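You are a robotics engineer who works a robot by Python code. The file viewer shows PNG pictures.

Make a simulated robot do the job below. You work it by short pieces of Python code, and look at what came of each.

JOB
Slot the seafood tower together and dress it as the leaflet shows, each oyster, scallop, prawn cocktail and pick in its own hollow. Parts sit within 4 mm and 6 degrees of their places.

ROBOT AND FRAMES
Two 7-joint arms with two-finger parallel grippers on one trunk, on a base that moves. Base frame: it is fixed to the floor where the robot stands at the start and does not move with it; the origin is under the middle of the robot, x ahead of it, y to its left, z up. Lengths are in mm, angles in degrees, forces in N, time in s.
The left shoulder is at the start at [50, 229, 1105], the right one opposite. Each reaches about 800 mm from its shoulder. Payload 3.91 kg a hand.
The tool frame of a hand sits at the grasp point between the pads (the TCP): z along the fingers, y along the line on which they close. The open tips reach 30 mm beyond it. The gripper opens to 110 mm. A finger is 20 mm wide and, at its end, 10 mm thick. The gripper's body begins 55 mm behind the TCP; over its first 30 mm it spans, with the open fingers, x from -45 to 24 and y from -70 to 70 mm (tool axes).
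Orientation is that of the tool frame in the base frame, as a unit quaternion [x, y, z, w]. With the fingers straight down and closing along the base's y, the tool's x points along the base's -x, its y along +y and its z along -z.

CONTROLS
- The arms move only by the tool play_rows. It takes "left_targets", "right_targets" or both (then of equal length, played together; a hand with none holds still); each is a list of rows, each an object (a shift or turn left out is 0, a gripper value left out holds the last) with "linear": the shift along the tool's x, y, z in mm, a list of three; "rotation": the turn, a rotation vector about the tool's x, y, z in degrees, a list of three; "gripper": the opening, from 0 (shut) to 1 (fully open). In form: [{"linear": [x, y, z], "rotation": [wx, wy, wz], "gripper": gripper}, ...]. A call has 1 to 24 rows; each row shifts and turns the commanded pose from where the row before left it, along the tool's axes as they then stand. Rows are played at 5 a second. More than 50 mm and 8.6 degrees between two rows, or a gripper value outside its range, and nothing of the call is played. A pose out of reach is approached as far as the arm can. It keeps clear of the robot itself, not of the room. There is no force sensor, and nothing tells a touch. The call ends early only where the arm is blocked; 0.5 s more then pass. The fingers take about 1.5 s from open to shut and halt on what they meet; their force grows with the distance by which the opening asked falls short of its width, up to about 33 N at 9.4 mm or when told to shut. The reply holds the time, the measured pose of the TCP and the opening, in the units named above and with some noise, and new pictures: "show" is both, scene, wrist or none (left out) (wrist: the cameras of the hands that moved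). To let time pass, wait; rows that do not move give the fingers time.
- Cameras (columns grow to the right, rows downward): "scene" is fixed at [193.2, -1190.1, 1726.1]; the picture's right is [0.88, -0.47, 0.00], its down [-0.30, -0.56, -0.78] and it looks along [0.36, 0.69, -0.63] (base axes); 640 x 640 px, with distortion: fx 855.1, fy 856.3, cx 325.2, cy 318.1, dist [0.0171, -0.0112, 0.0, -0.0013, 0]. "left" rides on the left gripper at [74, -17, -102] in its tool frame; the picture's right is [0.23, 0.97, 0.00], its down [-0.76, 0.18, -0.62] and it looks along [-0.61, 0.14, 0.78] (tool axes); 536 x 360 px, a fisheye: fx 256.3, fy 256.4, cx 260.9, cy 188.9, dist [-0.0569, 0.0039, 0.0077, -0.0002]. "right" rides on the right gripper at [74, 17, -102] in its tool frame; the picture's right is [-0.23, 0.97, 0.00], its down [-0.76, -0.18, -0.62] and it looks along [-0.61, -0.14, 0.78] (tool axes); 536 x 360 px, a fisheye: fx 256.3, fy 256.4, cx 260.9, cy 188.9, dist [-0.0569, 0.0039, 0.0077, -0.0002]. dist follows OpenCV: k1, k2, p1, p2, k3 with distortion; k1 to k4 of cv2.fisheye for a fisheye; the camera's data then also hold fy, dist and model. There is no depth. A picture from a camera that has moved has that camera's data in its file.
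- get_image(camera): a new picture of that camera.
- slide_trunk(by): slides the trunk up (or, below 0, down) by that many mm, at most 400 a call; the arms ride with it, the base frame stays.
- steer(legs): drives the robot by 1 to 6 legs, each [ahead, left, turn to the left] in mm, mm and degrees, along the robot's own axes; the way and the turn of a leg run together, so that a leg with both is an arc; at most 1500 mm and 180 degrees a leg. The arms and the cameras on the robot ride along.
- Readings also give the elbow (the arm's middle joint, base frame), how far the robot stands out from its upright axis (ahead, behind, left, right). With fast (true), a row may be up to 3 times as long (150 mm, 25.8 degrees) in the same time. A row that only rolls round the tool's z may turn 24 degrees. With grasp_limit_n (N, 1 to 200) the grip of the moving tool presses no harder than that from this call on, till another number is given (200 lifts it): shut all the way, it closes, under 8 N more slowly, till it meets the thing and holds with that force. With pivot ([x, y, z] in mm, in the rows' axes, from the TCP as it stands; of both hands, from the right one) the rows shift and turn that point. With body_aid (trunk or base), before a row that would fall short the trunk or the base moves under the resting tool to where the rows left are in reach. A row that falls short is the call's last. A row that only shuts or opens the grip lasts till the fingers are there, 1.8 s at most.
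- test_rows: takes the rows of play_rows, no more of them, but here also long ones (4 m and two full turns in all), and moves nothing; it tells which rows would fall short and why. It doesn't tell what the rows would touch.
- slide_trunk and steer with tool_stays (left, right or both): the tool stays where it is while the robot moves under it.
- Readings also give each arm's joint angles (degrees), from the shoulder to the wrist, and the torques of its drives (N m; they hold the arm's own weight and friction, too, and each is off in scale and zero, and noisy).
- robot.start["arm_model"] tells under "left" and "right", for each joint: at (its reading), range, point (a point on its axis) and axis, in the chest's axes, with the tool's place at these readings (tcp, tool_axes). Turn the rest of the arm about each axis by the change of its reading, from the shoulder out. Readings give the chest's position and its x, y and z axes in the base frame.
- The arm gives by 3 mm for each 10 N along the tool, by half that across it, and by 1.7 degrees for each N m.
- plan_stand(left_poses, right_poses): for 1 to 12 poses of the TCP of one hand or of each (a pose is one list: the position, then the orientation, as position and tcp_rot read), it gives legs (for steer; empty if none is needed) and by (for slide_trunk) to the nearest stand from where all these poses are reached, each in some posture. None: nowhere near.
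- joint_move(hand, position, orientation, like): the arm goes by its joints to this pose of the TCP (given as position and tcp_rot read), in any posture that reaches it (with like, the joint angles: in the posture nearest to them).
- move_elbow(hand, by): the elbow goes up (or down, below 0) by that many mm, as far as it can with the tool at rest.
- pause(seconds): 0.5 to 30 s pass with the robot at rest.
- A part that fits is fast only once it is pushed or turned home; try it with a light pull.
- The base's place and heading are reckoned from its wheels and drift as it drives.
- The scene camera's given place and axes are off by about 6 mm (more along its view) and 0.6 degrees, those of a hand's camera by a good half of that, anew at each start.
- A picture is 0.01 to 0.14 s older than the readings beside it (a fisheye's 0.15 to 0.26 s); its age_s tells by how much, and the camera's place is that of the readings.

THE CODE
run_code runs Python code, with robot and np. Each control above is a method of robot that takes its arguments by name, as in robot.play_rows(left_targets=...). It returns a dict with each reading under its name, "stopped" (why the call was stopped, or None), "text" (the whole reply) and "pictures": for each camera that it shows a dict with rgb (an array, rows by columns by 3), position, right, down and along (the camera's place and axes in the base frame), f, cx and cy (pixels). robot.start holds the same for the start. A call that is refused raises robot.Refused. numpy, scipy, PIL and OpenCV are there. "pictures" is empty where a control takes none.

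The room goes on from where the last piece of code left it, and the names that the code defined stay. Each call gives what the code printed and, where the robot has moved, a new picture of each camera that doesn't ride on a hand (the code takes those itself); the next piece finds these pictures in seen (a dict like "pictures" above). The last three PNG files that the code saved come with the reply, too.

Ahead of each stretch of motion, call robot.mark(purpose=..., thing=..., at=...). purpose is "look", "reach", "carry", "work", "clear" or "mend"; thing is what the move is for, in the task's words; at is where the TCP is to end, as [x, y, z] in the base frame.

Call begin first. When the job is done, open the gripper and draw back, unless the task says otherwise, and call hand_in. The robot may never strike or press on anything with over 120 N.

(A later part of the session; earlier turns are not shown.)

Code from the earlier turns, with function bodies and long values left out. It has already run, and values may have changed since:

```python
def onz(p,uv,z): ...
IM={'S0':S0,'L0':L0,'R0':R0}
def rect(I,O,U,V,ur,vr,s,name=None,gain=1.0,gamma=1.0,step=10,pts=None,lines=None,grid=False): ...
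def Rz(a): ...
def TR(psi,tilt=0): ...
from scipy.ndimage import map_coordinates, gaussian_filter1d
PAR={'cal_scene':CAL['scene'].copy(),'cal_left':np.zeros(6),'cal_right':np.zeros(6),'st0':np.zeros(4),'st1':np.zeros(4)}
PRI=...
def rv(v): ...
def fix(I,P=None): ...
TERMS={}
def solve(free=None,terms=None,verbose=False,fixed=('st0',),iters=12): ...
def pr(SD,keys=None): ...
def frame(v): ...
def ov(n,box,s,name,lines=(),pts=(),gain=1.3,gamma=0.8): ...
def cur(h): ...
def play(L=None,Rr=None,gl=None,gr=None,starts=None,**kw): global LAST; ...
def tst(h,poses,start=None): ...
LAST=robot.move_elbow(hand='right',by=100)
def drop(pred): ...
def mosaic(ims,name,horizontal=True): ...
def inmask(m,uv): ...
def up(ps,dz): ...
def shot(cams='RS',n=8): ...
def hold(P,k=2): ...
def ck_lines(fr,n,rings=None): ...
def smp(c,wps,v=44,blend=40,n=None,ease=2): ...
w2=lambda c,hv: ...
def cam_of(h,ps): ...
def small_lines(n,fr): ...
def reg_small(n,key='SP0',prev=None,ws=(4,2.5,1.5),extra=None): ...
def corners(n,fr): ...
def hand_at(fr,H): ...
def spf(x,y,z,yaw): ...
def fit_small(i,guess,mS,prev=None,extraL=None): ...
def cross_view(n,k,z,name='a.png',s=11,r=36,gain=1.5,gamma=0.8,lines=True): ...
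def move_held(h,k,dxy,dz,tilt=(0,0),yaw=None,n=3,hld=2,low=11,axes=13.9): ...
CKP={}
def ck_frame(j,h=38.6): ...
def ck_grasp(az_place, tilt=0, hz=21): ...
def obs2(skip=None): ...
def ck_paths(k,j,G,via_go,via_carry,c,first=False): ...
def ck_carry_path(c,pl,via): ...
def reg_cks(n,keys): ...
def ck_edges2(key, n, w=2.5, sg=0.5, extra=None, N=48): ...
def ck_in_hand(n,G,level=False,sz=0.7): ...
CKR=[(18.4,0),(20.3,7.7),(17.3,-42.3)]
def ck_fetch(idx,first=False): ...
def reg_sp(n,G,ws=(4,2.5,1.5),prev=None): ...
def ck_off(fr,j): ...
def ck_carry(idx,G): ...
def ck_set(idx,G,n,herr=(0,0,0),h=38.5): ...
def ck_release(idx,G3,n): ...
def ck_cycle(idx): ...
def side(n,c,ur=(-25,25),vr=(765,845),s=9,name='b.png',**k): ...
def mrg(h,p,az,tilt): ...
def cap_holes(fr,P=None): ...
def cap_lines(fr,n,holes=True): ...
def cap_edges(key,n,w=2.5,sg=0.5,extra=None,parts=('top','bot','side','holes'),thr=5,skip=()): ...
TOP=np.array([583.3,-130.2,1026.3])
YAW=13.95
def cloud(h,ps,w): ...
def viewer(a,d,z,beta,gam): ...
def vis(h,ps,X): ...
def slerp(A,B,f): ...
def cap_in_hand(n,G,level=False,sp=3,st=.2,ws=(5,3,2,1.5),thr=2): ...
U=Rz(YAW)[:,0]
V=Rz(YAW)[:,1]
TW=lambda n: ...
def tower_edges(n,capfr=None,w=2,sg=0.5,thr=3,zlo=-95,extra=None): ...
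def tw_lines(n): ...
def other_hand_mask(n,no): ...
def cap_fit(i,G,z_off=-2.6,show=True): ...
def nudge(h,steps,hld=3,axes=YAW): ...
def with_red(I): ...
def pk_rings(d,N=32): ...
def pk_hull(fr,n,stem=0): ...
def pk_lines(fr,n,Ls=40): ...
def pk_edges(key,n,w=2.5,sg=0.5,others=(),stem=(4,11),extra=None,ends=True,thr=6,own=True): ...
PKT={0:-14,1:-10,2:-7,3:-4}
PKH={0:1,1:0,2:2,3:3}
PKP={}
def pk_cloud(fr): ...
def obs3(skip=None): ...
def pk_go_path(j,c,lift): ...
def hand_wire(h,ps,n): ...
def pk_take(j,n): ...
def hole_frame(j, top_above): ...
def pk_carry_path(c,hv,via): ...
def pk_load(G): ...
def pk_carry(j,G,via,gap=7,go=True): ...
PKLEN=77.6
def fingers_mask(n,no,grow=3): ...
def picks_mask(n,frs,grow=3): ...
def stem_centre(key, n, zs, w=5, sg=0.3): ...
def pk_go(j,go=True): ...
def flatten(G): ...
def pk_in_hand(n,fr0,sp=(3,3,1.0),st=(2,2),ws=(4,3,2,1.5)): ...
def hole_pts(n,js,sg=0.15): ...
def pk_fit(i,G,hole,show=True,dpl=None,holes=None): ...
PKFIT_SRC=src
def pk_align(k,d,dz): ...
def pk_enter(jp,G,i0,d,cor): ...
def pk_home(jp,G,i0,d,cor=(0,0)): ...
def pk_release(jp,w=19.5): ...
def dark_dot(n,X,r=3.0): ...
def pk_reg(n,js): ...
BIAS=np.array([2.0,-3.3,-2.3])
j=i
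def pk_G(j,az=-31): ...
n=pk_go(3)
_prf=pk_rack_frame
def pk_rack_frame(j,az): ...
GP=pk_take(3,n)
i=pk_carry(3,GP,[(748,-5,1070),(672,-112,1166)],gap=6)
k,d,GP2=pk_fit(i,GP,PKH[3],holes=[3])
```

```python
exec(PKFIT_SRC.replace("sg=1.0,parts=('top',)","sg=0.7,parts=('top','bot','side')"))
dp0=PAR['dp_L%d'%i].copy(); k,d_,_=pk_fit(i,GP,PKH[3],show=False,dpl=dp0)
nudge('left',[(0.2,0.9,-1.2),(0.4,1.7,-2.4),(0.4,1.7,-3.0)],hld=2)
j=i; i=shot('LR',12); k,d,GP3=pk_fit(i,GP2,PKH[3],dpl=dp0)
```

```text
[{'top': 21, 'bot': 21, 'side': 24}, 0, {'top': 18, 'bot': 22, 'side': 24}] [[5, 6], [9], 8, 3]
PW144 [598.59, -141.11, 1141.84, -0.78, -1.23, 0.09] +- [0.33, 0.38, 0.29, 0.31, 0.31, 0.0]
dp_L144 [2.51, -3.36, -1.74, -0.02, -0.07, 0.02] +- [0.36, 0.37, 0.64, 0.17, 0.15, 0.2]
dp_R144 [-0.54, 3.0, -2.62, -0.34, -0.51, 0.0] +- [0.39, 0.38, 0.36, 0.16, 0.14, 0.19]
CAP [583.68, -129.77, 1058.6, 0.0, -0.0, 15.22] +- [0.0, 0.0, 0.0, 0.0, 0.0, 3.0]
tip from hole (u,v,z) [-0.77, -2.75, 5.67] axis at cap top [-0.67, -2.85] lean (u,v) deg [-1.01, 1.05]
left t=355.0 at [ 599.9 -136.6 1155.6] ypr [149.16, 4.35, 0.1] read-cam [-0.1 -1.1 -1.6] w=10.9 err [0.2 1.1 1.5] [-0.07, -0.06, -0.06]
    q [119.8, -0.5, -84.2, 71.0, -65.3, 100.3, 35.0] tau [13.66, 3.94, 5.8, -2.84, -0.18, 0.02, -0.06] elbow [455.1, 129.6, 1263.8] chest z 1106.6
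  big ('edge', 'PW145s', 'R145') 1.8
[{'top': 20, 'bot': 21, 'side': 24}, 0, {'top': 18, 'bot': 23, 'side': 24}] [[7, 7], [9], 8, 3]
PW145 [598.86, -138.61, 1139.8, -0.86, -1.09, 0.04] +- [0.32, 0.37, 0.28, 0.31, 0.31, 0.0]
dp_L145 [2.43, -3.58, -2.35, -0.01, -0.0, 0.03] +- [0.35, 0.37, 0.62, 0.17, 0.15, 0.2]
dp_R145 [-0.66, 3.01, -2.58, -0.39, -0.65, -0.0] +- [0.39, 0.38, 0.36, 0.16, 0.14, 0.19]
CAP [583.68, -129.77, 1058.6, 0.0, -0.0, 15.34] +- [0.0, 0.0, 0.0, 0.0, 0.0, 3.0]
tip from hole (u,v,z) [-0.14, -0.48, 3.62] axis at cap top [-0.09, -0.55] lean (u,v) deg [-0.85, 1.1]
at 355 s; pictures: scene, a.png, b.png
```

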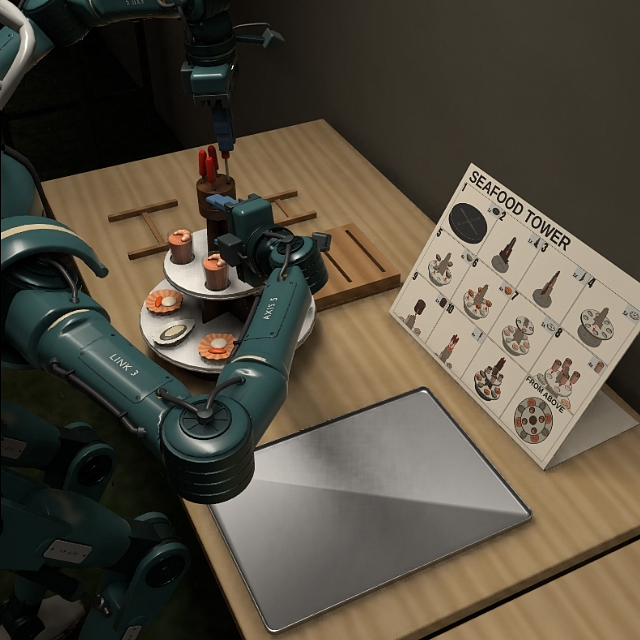

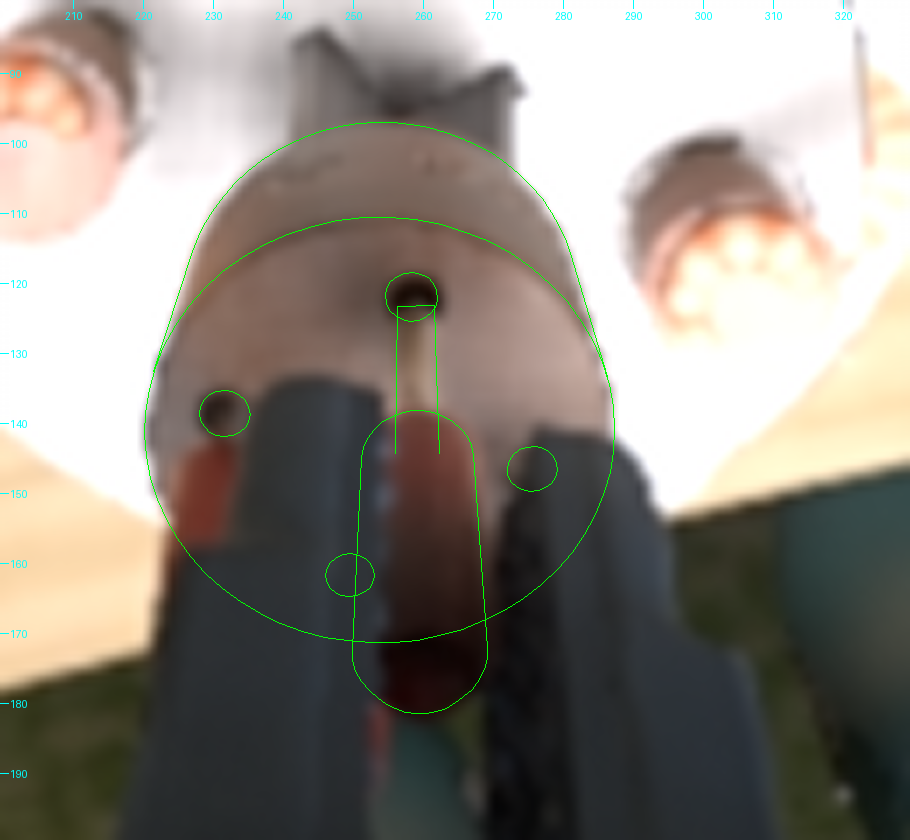

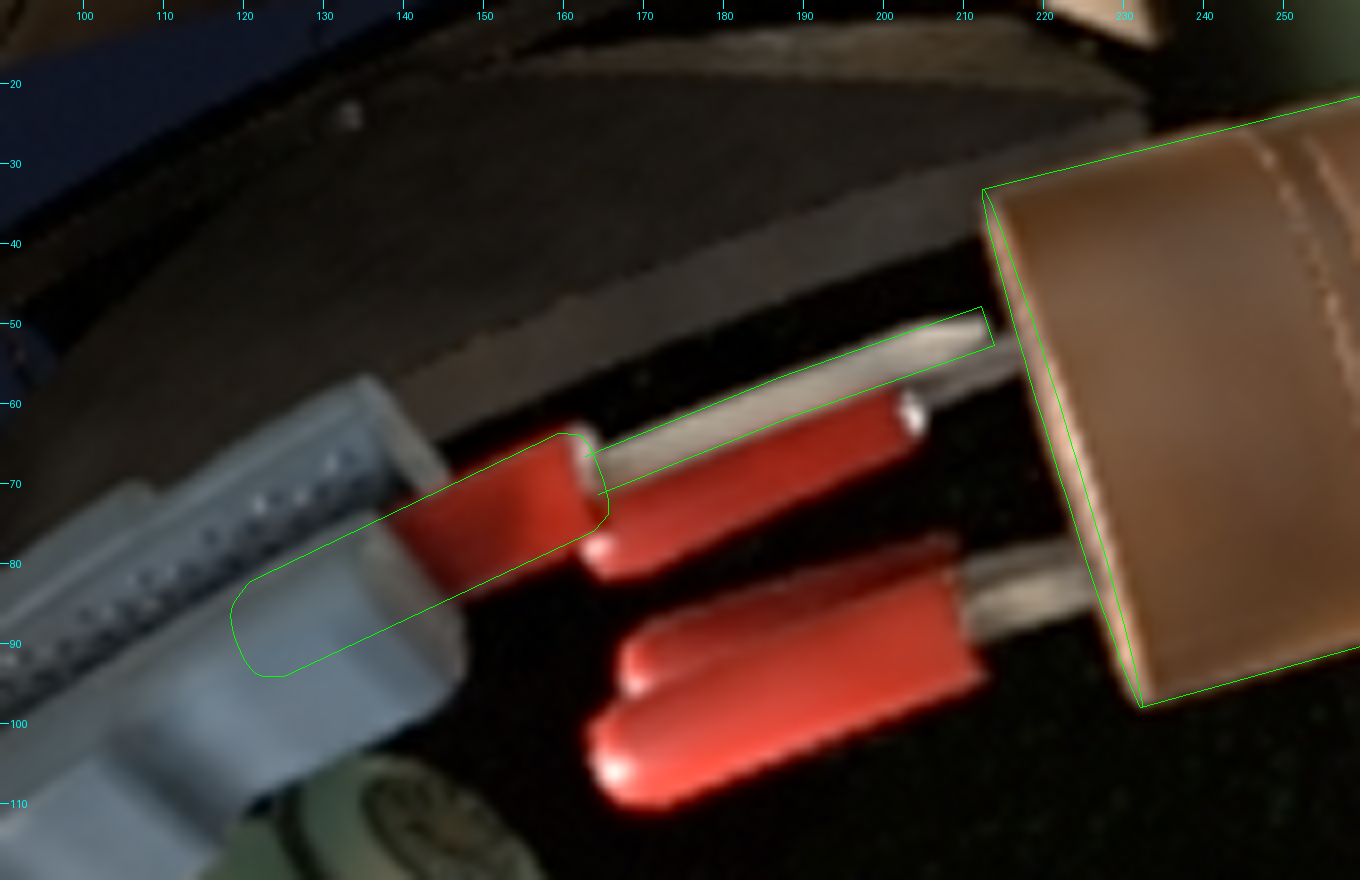

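```python
i,d,GP3=pk_enter(3,GP2,i,d,(0,0.2))
if d[2]<-3 and np.hypot(d[0],d[1])<1.6: i,d,GP3=pk_home(3,GP2,i,d,cor=(0.5-0.5*d[0],-0.6-0.5*d[1]))
```

```text
left t=356.3 at [ 599.8 -136.7 1146.4] ypr [149.2, 4.27, 0.18] read-cam [-1.4 -1.5 -0.2] w=10.9 err [-0.1 -0.4 -0.1] [-0.03, 0.11, 0.03]
    q [119.1, 0.0, -84.6, 72.7, -65.7, 99.4, 35.8] tau [13.7, 3.95, 5.96, -2.76, -0.2, 0.08, -0.04] elbow [456.9, 137.1, 1259.2] chest z 1106.6
[{'top': 19, 'bot': 22, 'side': 24}, 0, {'top': 17, 'bot': 23, 'side': 24}] [[8, 7], [8], 6, 3]
PW146 [597.84, -138.04, 1131.07, -1.0, -1.36, 0.07] +- [0.32, 0.35, 0.27, 0.32, 0.35, 0.0]
dp_L146 [1.78, -2.93, -1.7, 0.02, -0.12, 0.01] +- [0.34, 0.34, 0.6, 0.17, 0.15, 0.2]
dp_R146 [-0.52, 2.99, -2.72, -0.33, -0.57, 0.01] +- [0.39, 0.38, 0.36, 0.16, 0.14, 0.19]
CAP [583.68, -129.77, 1058.6, 0.0, -0.0, 15.47] +- [0.0, 0.0, 0.0, 0.0, 0.0, 3.0]
tip from hole (u,v,z) [-0.72, 0.03, -5.1] axis at cap top [-0.82, 0.14] lean (u,v) deg [-1.08, 1.29]
left t=357.8 at [ 600.  -135.8 1124.6] ypr [149.18, 4.28, 0.11] read-cam [ 1.  -1.7 -0.4] w=10.9 err [-0.7  1.3 -0.6] [0.06, -0.04, -0.01]
    q [117.2, 0.9, -85.8, 75.4, -67.0, 97.1, 36.7] tau [13.63, 2.7, 5.95, -2.88, -0.27, 0.11, -0.07] elbow [460.3, 140.4, 1250.1] chest z 1106.6
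  big ('edge', 'PW147s', 'R147') [-1.  -1.6 -2.  -2.6]
  big ('edge', 'PW147c', 'R147') [3.8]
  big ('edge', 'PW147b', 'R147') [-0.4  0.6 -5. ]
[{'top': 12, 'bot': 22, 'side': 14}, 0, {'top': 16, 'bot': 24, 'side': 24}] [[9, 7], [4], 1, 3]
PW147 [600.08, -137.7, 1110.7, -0.5, -0.41, 0.06] +- [0.36, 0.35, 0.28, 0.4, 0.61, 0.0]
dp_L147 [2.77, -2.97, -1.21, -0.06, 0.07, 0.04] +- [0.33, 0.33, 0.6, 0.18, 0.16, 0.2]
dp_R147 [-1.12, 2.91, -2.74, -0.34, -0.7, -0.01] +- [0.39, 0.38, 0.36, 0.16, 0.15, 0.19]
CAP [583.68, -129.77, 1058.6, 0.0, -0.0, 15.61] +- [0.0, 0.0, 0.0, 0.0, 0.0, 3.0]
tip from hole (u,v,z) [0.41, 0.74, -25.49] axis at cap top [0.29, 1.0] lean (u,v) deg [-0.27, 0.59]
at 358 s; pictures: scene, a.png, b.png
```

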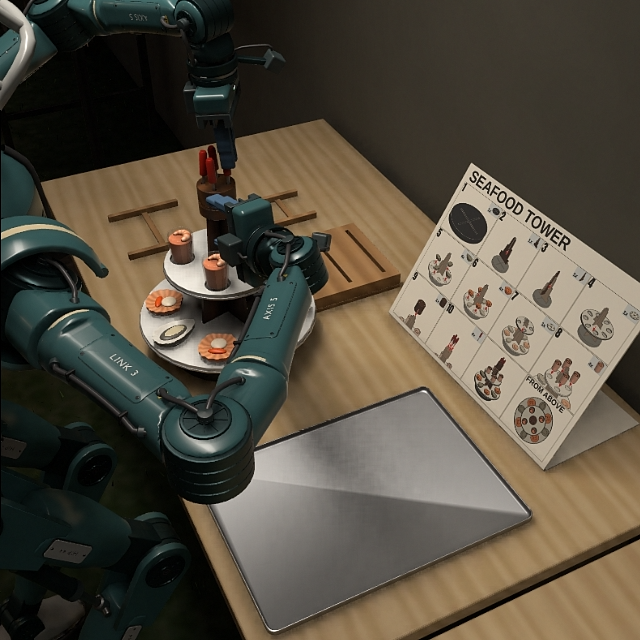

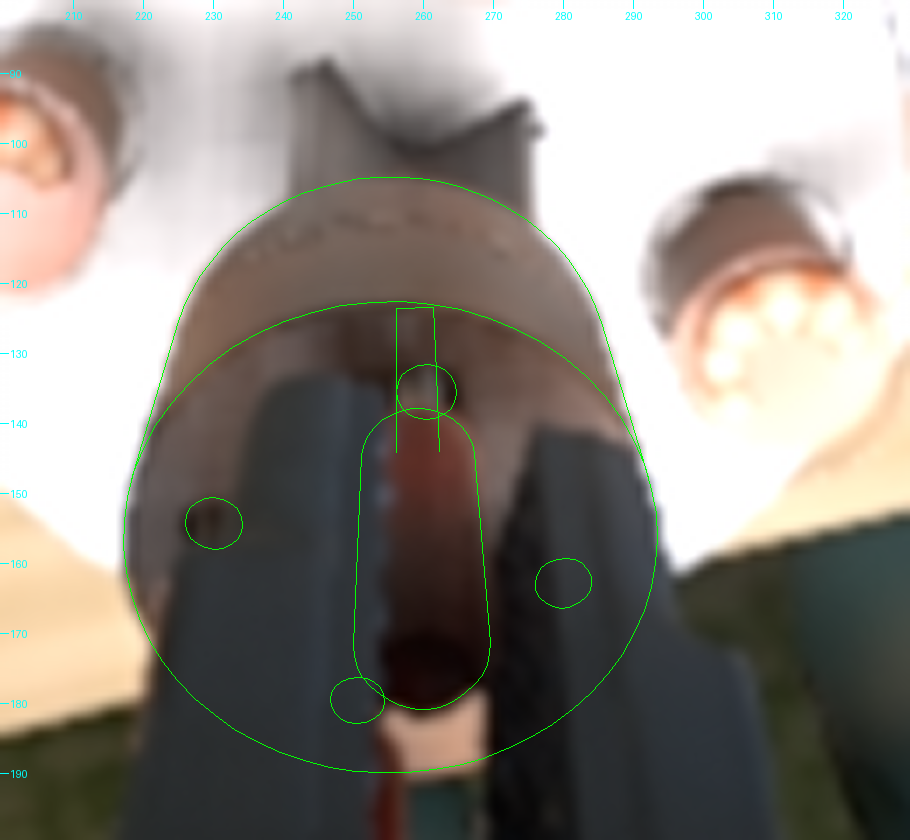

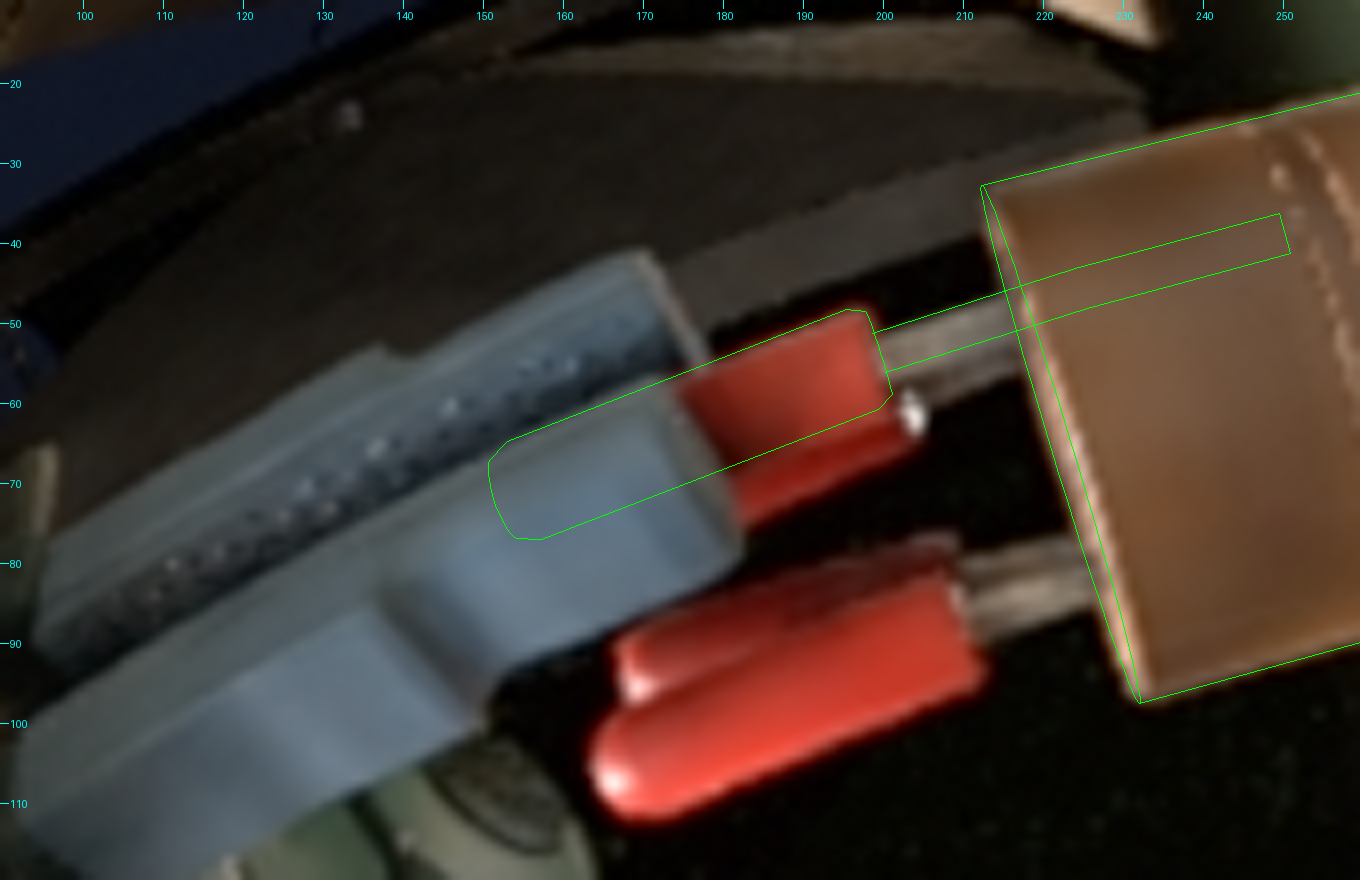

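```python
pk_release(3,w=19)
c=cur('left'); P=smp(c,[up(c,40),(c[0]+[-2,6,78],c[1])],n=7,blend=15,ease=2); print(tst('left',P,c),[(p[0]-c[0]).round().tolist() for p in P])
r=play(L=hold(P,4),gl=[None]*4+[0.8]*8,starts={'left':c})
i=shot('LRS',12); nl,nr='L%d'%i,'R%d'%i; PAR['dp_'+nl]=np.r_[BIAS,0,0,0]; PAR['dp_'+nr]=PAR['dp_R147'].copy()
ov(nl,(130,0,400,230),4.5,'a.png',gain=1.0,gamma=1.0)
rect(IM[nr],[TOP[0],TOP[1],0],U,[0,0,1],(-45,45),(1000,1120),7,'b.png',gain=1.6,gamma=0.8,step=5)
```

```text
left t=358.4 at [ 600.1 -135.8 1124.5] ypr [149.18, 4.27, 0.12] read-cam [ 0.9 -1.7 -0.4] w=18.9
    q [117.2, 0.8, -85.8, 75.4, -67.0, 97.2, 36.7] tau [13.59, 3.14, 6.07, -2.34, -0.2, 0.03, -0.04] elbow [460.3, 140.4, 1250.1] chest z 1106.6
every row is in reach [[0.0, 0.0, 5.0], [0.0, 0.0, 16.0], [0.0, 0.0, 32.0], [-0.0, 1.0, 47.0], [-1.0, 4.0, 63.0], [-2.0, 5.0, 73.0], [-2.0, 6.0, 78.0]]
left t=360.7 at [ 600.2 -129.5 1202.5] ypr [149.17, 4.31, 0.15] read-cam [-0.6 -2.6 -0.5] w=87.5 err [ 2.1  0.3 -0. ] [-0.05, -0.02, -0.01]
    q [124.8, -2.0, -83.7, 63.4, -61.8, 104.8, 30.9] tau [12.79, 4.54, 5.33, -2.61, -0.18, 0.01, -0.04] elbow [442.8, 120.7, 1283.5] chest z 1107.8
at 361 s; pictures: scene, a.png, b.png
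```

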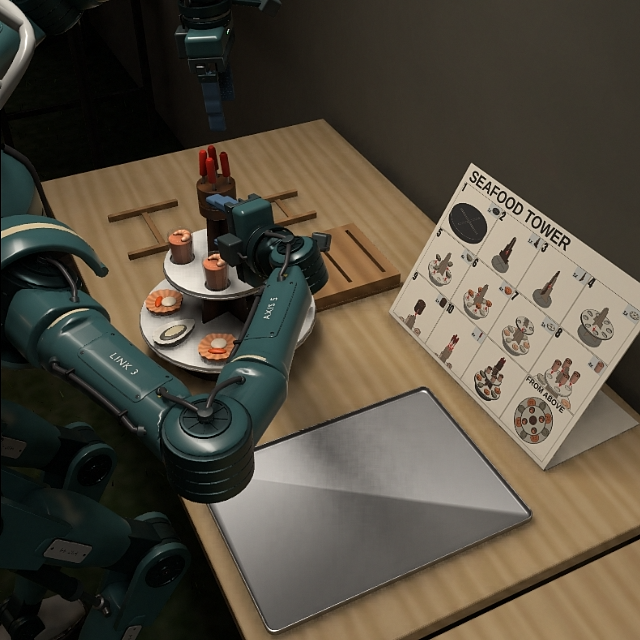

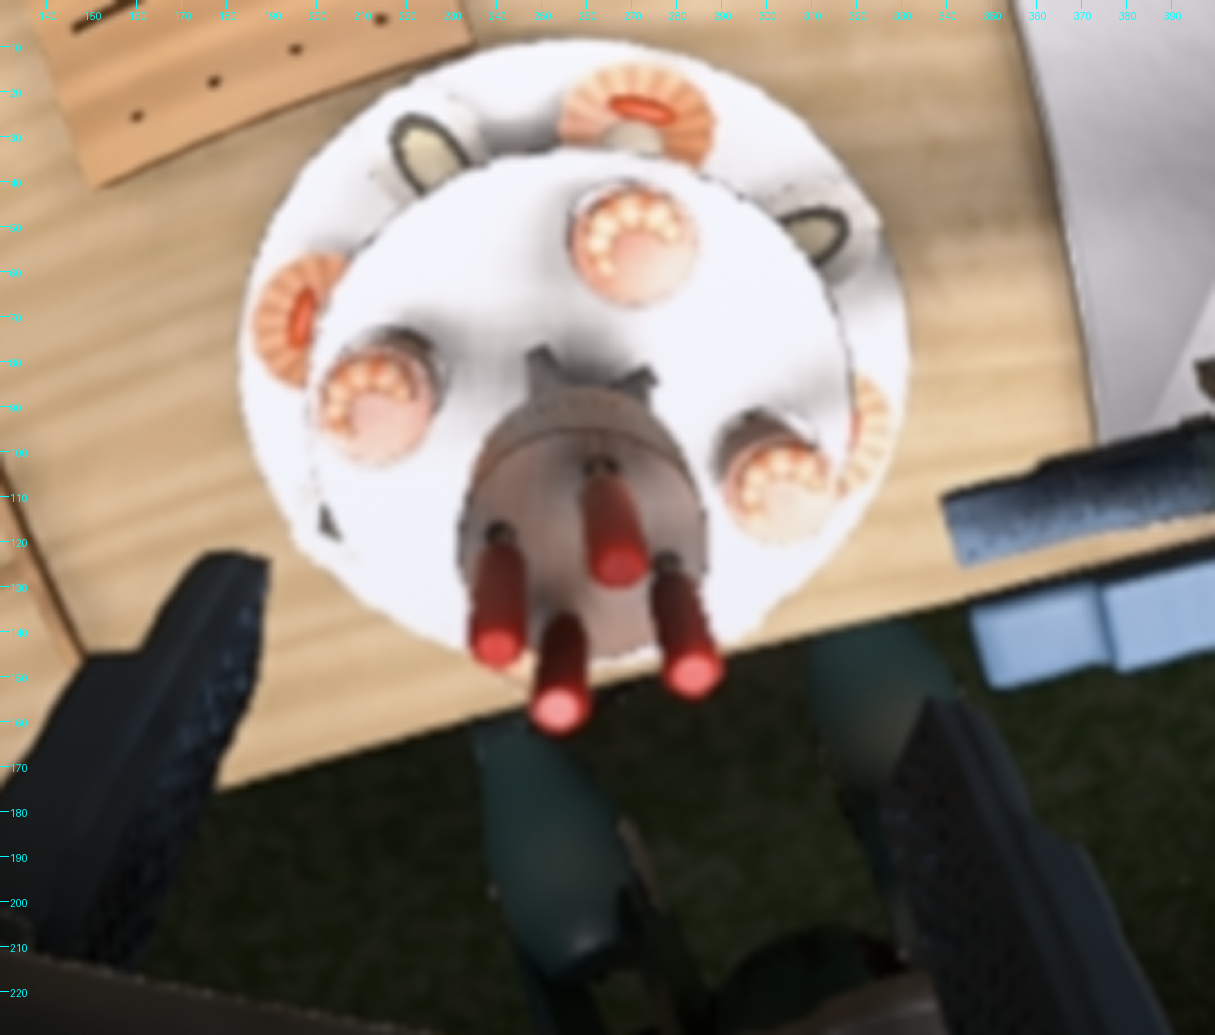

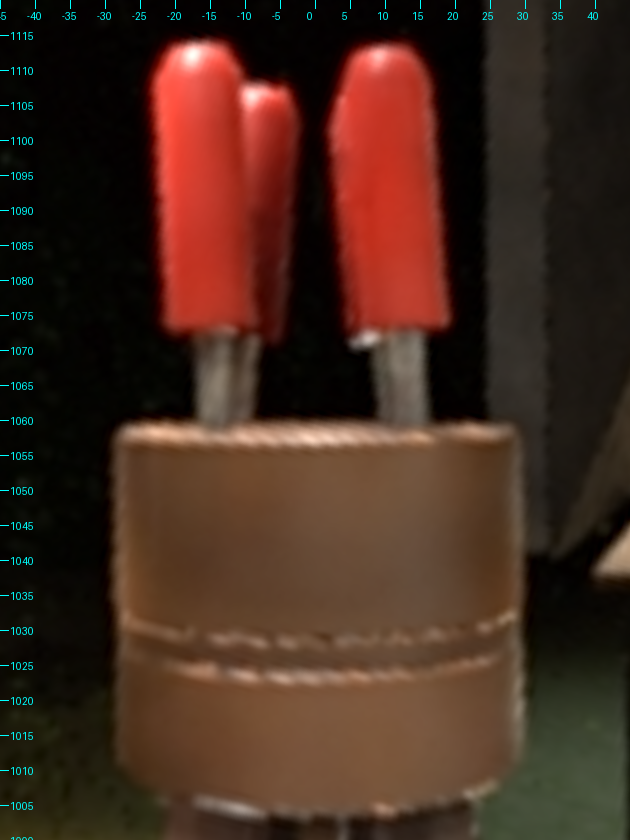

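```python
PAR['CAP'][5]=14.6; sn='S%d'%i
PRI['dp_'+nl]=(np.r_[BIAS,0,0,0],np.array([3,3,1.5,.2,.2,.2])); PRI['dp_'+nr]=(PAR['dp_'+nr].copy(),np.array([2,1,2,.2,.2,.2]))
Hs=cap_holes(frame(PAR['CAP']))
for h_ in range(4):
    kk='F%d'%h_; PAR[kk]=np.r_[Hs[h_]+[0,0,52],0,0,0]; PRI[kk]=(PAR[kk].copy(),np.array([5,5,1.0,5,5,.001]))
    def hole(P,h_=h_,kk=kk):
        p,R=frame(P[kk]); q=p+R[:,2]*(1058.6-13-p[2])/R[2,2]; return (q-Hs[h_])[:2]/0.3
    TERMS[('hole',kk,nl)]=([kk],hole)
FK=['F0','F1','F2','F3']
for w in (4,3,2,1.5):
    ml=picks_mask(nl,[frame(PAR[x]) for x in FK],7); mr=picks_mask(nr,[frame(PAR[x]) for x in FK],3)
    c_=[cap_edges('CAP',nl,w=w,thr=3,parts=('top','bot','side'),extra=lambda uv,X:~inmask(ml,uv)),cap_edges('CAP',nr,w=min(w,3),thr=2,parts=('top','bot','side'),extra=lambda uv,X:~inmask(mr,uv))]; solve(free=['dp_'+nl,'dp_'+nr],terms=lambda l:l[2] in (nl,nr))
for w in (5,4,3,2,1.5):
    c2=[pk_edges(x,nl,w=w,stem=None) for x in FK]+[pk_edges('F2',nr,w=w,stem=None,others=['F1'] if 0 else ()),pk_edges('F3',nr,w=min(w,3),stem=None),pk_edges('F1',nr,w=min(w,3),stem=None,others=['F2'])]
    SD=solve(free=FK+['dp_'+nl,'dp_'+nr],terms=lambda l:l[2] in (nl,nr))
drop(lambda l:l[2] in (nl,nr)); print(c_,c2); pr(SD)
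for h_,x in enumerate(FK):
    a,A=frame(PAR[x]); print(x,'lean deg',round(np.degrees(np.arccos(A[2,2])),1),'top offset',(a-Hs[h_]).round(1).tolist(),'middle offset',round(np.linalg.norm((a-A[:,2]*PKLEN/2-Hs[h_])[:2]),1),'depth',round(PKLEN-(a[2]-1058.6),1))
L_=sum([pk_lines(x,nl,14) for x in FK],[])+cap_lines('CAP',nl,False)+sum([ck_lines(fr,nl,CKR) for fr in CKP.values()],[])
ov(nl,(175,0,345,175),6,'a.png',lines=L_,gain=1.0,gamma=1.2)
ov(nr,(130,20,260,125),8,'b.png',lines=sum([pk_lines(x,nr,14) for x in FK],[]),gain=1.5,gamma=0.8)
```

```text
[{'top': 26, 'bot': 22, 'side': 24}, {'top': 17, 'bot': 23, 'side': 24}] [[20, 10], [18, 5], [18, 10], [20, 10], [20, 8], [11, 8], [10, 6]]
F0 [588.51, -113.55, 1110.74, 0.35, -4.21, 0.0] +- [0.56, 0.37, 0.9, 0.41, 0.58, 0.0]
F1 [573.84, -120.79, 1109.61, 0.72, 5.79, -0.0] +- [0.34, 0.37, 0.26, 0.46, 0.45, 0.0]
F2 [568.98, -146.58, 1109.64, 0.31, -4.71, -0.0] +- [0.28, 0.3, 0.24, 0.4, 0.39, 0.0]
F3 [596.55, -139.57, 1110.02, 0.26, -3.53, -0.0] +- [0.25, 0.28, 0.22, 0.37, 0.36, 0.0]
dp_L148 [2.2, -4.43, -2.58, -0.14, 0.29, -0.04] +- [0.48, 0.46, 0.66, 0.16, 0.15, 0.19]
dp_R148 [-1.5, 2.92, -2.82, -0.37, -0.93, -0.02] +- [0.38, 0.36, 0.36, 0.16, 0.14, 0.19]
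F0 lean deg 4.2 top offset [-4.9, -0.3, 52.1] middle offset 2.0 depth 25.5
F1 lean deg 5.8 top offset [6.7, -0.7, 51.0] middle offset 2.8 depth 26.6
F2 lean deg 4.7 top offset [-5.0, -0.2, 51.0] middle offset 1.8 depth 26.6
F3 lean deg 3.5 top offset [-3.7, -0.1, 51.4] middle offset 1.3 depth 26.2
at 361 s; pictures: a.png, b.png
```

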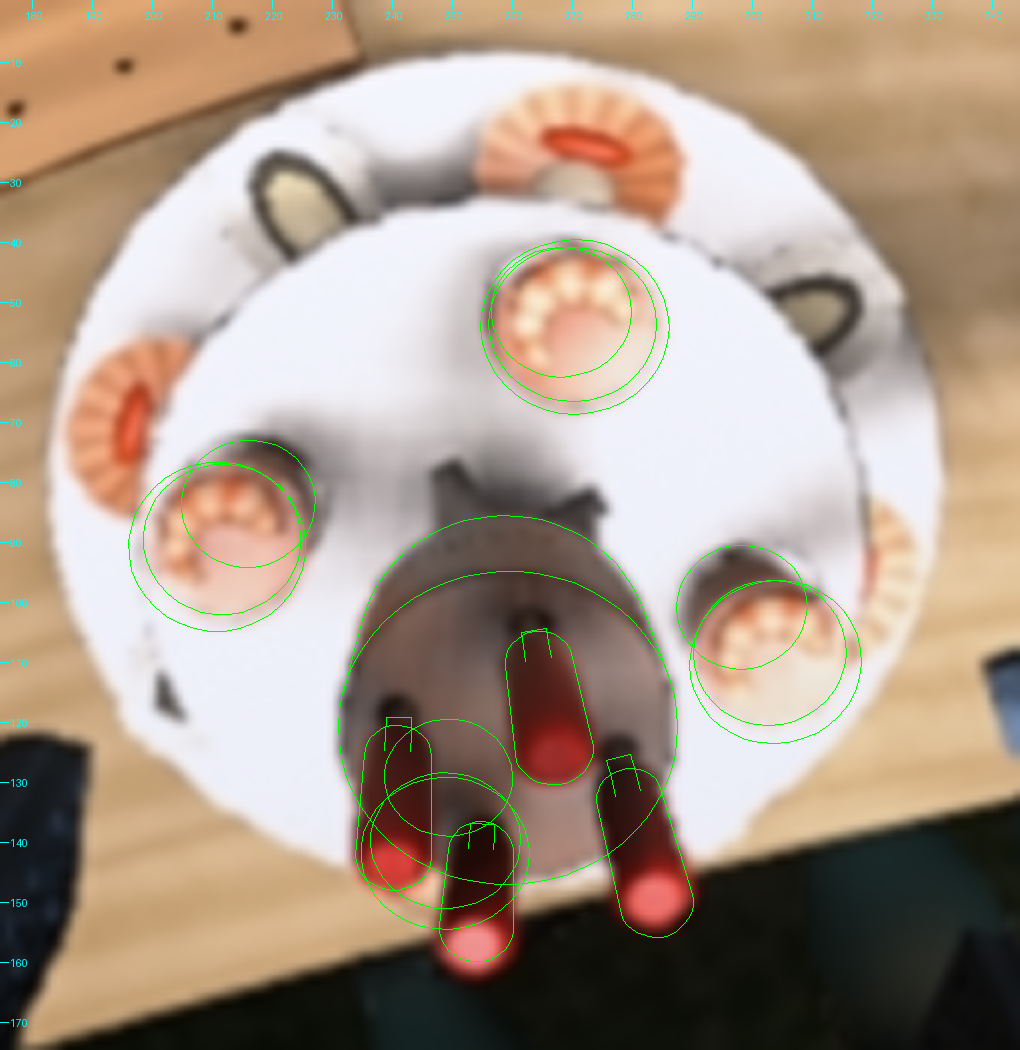

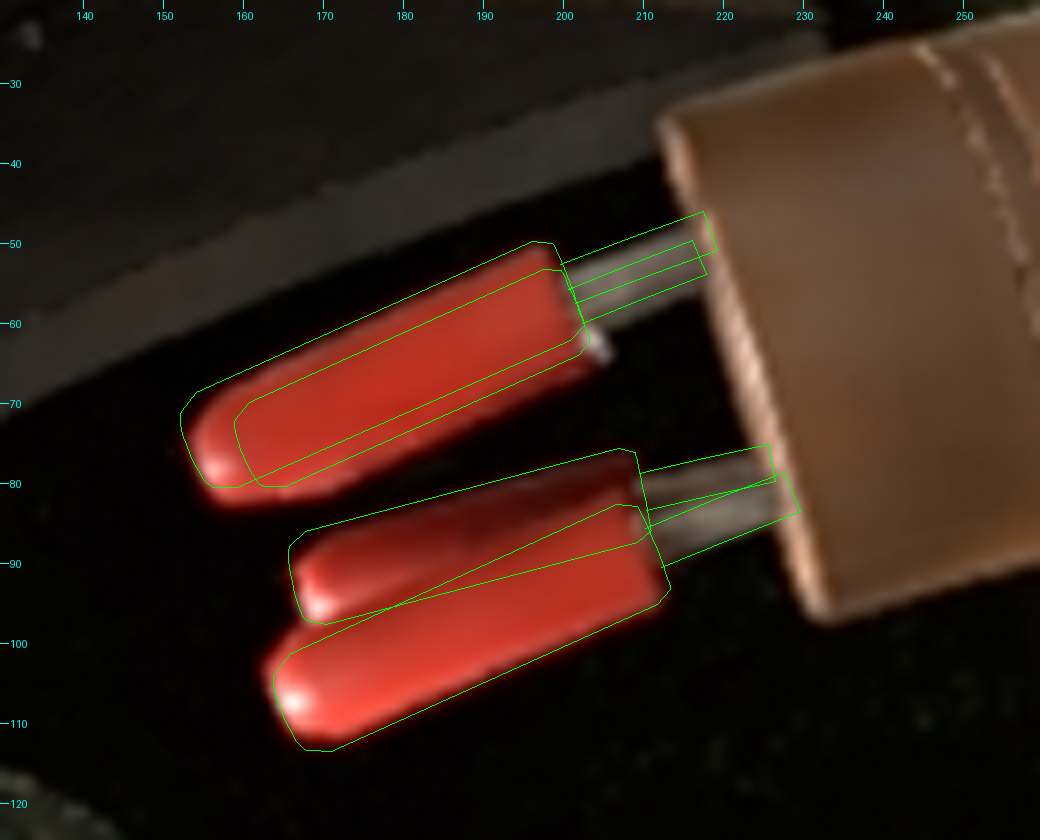

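```python
def edge_slope(n,v,u0,sgn,zr=(1076,1102),w=4.5):
    keep=PAR['dp_'+n].copy(); PAR['dp_'+n]=np.array([-0.9,3.0,-2.7,-0.35,-0.57,0.03])
    a,us,vs=rect(IM[n],[TOP[0],TOP[1],0]+v*V,U,[0,0,1],(-40,40),(1010,1118),5); PAR['dp_'+n]=keep
    r=a[...,0]-0.8*a[...,1]; out=[]
    for z in np.arange(zr[0],zr[1],1.):
        row=r[np.argmin(np.abs(vs-z))]; m=np.abs(us-u0)<w; g=-sgn*gaussian_filter1d(row,3,order=1); gm=np.clip(g*m-0.4*(g*m).max(),0,None); out.append((z,(gm@us)/gm.sum()))
    out=np.array(out); cf=np.polyfit(out[:,0]-1089,out[:,1],1); return round(np.degrees(np.arctan(cf[0])),1),round(cf[1],1)
for n_ in ['R130','R132','R136','R138','R142','R144','R145','R148']:
    print(n_,'F1 right',edge_slope(n_,13.6,-5.5,1),'| F0 left',edge_slope(n_,13.6,5,-1) if int(n_[1:])>=136 else '','| F2 left',edge_slope(n_,-13.6,-20,-1) if int(n_[1:])>=142 else '','| F3 right',edge_slope(n_,-13.6,16.5,1) if int(n_[1:])>=148 else '')
# cap's own sides, as the reference for upright
def cap_side(n,sgn):
    a,us,vs=rect(IM[n],[TOP[0],TOP[1],0],U,[0,0,1],(-40,40),(1010,1060),5); r=a[...,0]-a[...,2]; out=[]
    for z in np.arange(1015,1055,1.):
        row=r[np.argmin(np.abs(vs-z))]; m=np.abs(us-sgn*29)<3.5; g=-sgn*gaussian_filter1d(row,3,order=1); gm=np.clip(g*m-0.4*(g*m).max(),0,None); out.append((z,(gm@us)/gm.sum()))
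    out=np.array(out); return round(np.degrees(np.arctan(np.polyfit(out[:,0],out[:,1],1)[0])),2)
print([cap_side('R148',s) for s in (-1,1)])
# tops of the handles in the left picture
g=np.asarray(IM[nl]['rgb'],np.float32)
for h_,uv in enumerate([(240,143.5),(254,157),(283.5,149),(266.5,125.5)]):
    uv=np.array(uv); yy,xx=np.mgrid[:360,:536]
    for it in range(4):
        m=np.hypot(xx-uv[0],yy-uv[1])<5.5; v_=(g[...,0]*m*((g[...,0]-g[...,1])>45)); wv=np.clip(v_-0.75*v_.max(),0,None); uv=np.array([(wv*xx).sum(),(wv*yy).sum()])/wv.sum()
    X=onz(fix(IM[nl]),uv[None],1110.0)[0]; o=Rz(YAW).T@(X-Hs[h_]); print(h_,uv.round(1),'top offset u,v',o[:2].round(1),'lean about a point 10 mm down the hole',round(np.degrees(np.hypot(*o[:2])/(51.4+10)),1))
ov(sn,(185,135,245,205),14,'a.png',gain=1.5,gamma=0.8)
```

```text
R130 F1 right (np.float64(1.4), np.float64(-6.4)) | F0 left  | F2 left  | F3 right 
R132 F1 right (np.float64(2.4), np.float64(-5.8)) | F0 left  | F2 left  | F3 right 
R136 F1 right (np.float64(1.3), np.float64(-6.3)) | F0 left (np.float64(-3.7), np.float64(4.9)) | F2 left  | F3 right 
R138 F1 right (np.float64(3.5), np.float64(-5.4)) | F0 left (np.float64(-2.4), np.float64(5.1)) | F2 left  | F3 right 
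R142 F1 right (np.float64(6.6), np.float64(-5.5)) | F0 left (np.float64(-4.7), np.float64(3.5)) | F2 left (np.float64(-2.0), np.float64(-20.1)) | F3 right 
R144 F1 right (np.float64(8.4), np.float64(-5.2)) | F0 left (np.float64(-4.9), np.float64(3.3)) | F2 left (np.float64(-1.4), np.float64(-20.0)) | F3 right 
R145 F1 right (np.float64(10.4), np.float64(-5.6)) | F0 left (np.float64(-5.0), np.float64(3.4)) | F2 left (np.float64(-1.2), np.float64(-20.0)) | F3 right 
R148 F1 right (np.float64(14.1), np.float64(-5.1)) | F0 left (np.float64(-6.0), np.float64(3.6)) | F2 left (np.float64(-2.8), np.float64(-20.5)) | F3 right (np.float64(-4.0), np.float64(16.8))
[np.float64(-1.4), np.float64(-0.53)]
0 [240.5 145.6] top offset u,v [-6.9  1.9] lean about a point 10 mm down the hole 6.7
1 [253.7 157.1] top offset u,v [ 5.  -1.2] lean about a point 10 mm down the hole 4.8
2 [283.9 149.2] top offset u,v [-2.5  0.1] lean about a point 10 mm down the hole 2.3
3 [268.  126.6] top offset u,v [-4.8  0.6] lean about a point 10 mm down the hole 4.5
at 361 s; pictures: a.png
```

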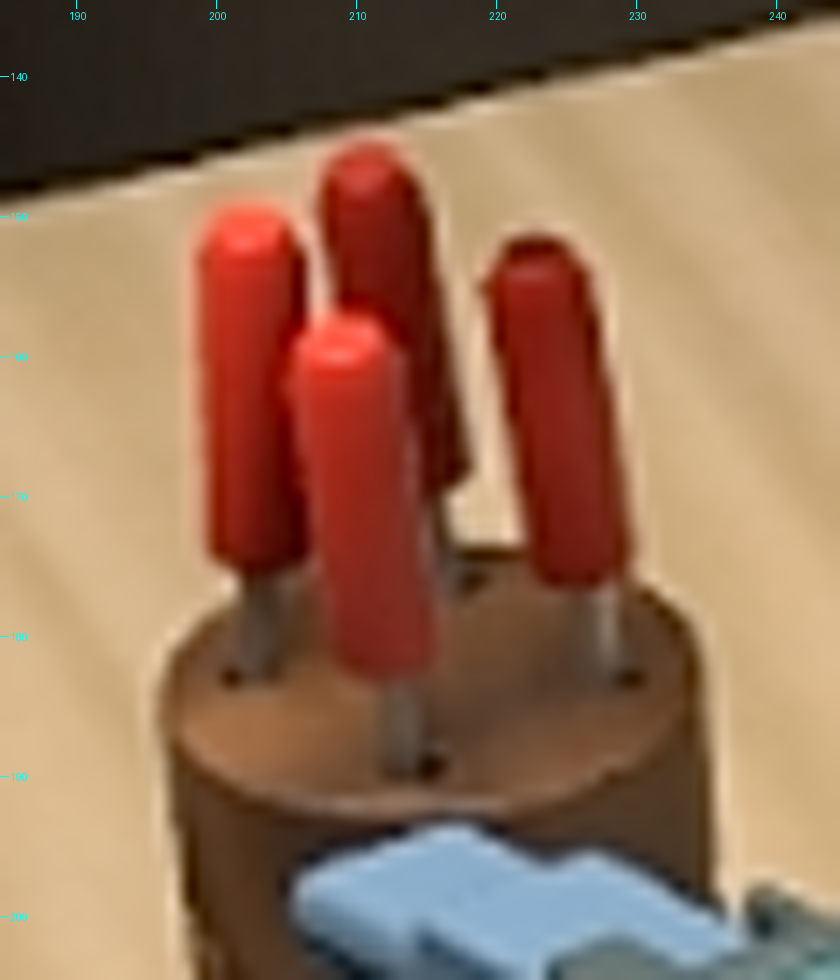

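```python
i2=shot('LRS',24); nl2,nr2,sn2='L%d'%i2,'R%d'%i2,'S%d'%i2; PAR['dp_'+nl2]=PAR['dp_'+nl].copy(); PAR['dp_'+nr2]=PAR['dp_'+nr].copy(); PRI['dp_'+nl2]=PRI['dp_'+nl]; PRI['dp_'+nr2]=PRI['dp_'+nr]
F=fix(IM[sn2]); dS=TOP[:2]-F['position'][:2]; dS/=np.linalg.norm(dS); US=np.array([dS[1],-dS[0],0]); print('scene lateral dir',US,np.degrees(np.arctan2(US[1],US[0])))
ims=[rect(IM[sn2],[Hs[h_][0],Hs[h_][1],0],US,[0,0,1],(-16,16),(1048,1120),13,'a.png',gain=1.5,gamma=0.8,step=5,lines=[[(0,1048),(0,1120)]]) for h_ in range(4)]; mosaic(ims,'a.png')
rect(IM[nl2],[TOP[0],TOP[1],1110],U,V,(-30,30),(-30,30),15,'b.png',gain=1.3,gamma=0.85,step=5,pts=[(Rz(YAW).T@(h_-TOP))[:2] for h_ in Hs])
rect(IM[nl2],[TOP[0],TOP[1],1058.6],U,V,(-35,35),(-35,35),12,'c.png',gain=1.8,gamma=0.75,step=5,pts=[(Rz(YAW).T@(h_-TOP))[:2] for h_ in Hs],lines=[[(Rz(YAW).T@(np.r_[PAR['CAP'][:2],0]-TOP))[:2]+28.85*np.array([np.cos(a),np.sin(a)]) for a in np.linspace(0,2*np.pi,60)]])
```

```text
scene lateral dir [ 0.9 -0.3  0. ] -19.976017854939233
at 361 s; pictures: a.png, b.png, c.png
```

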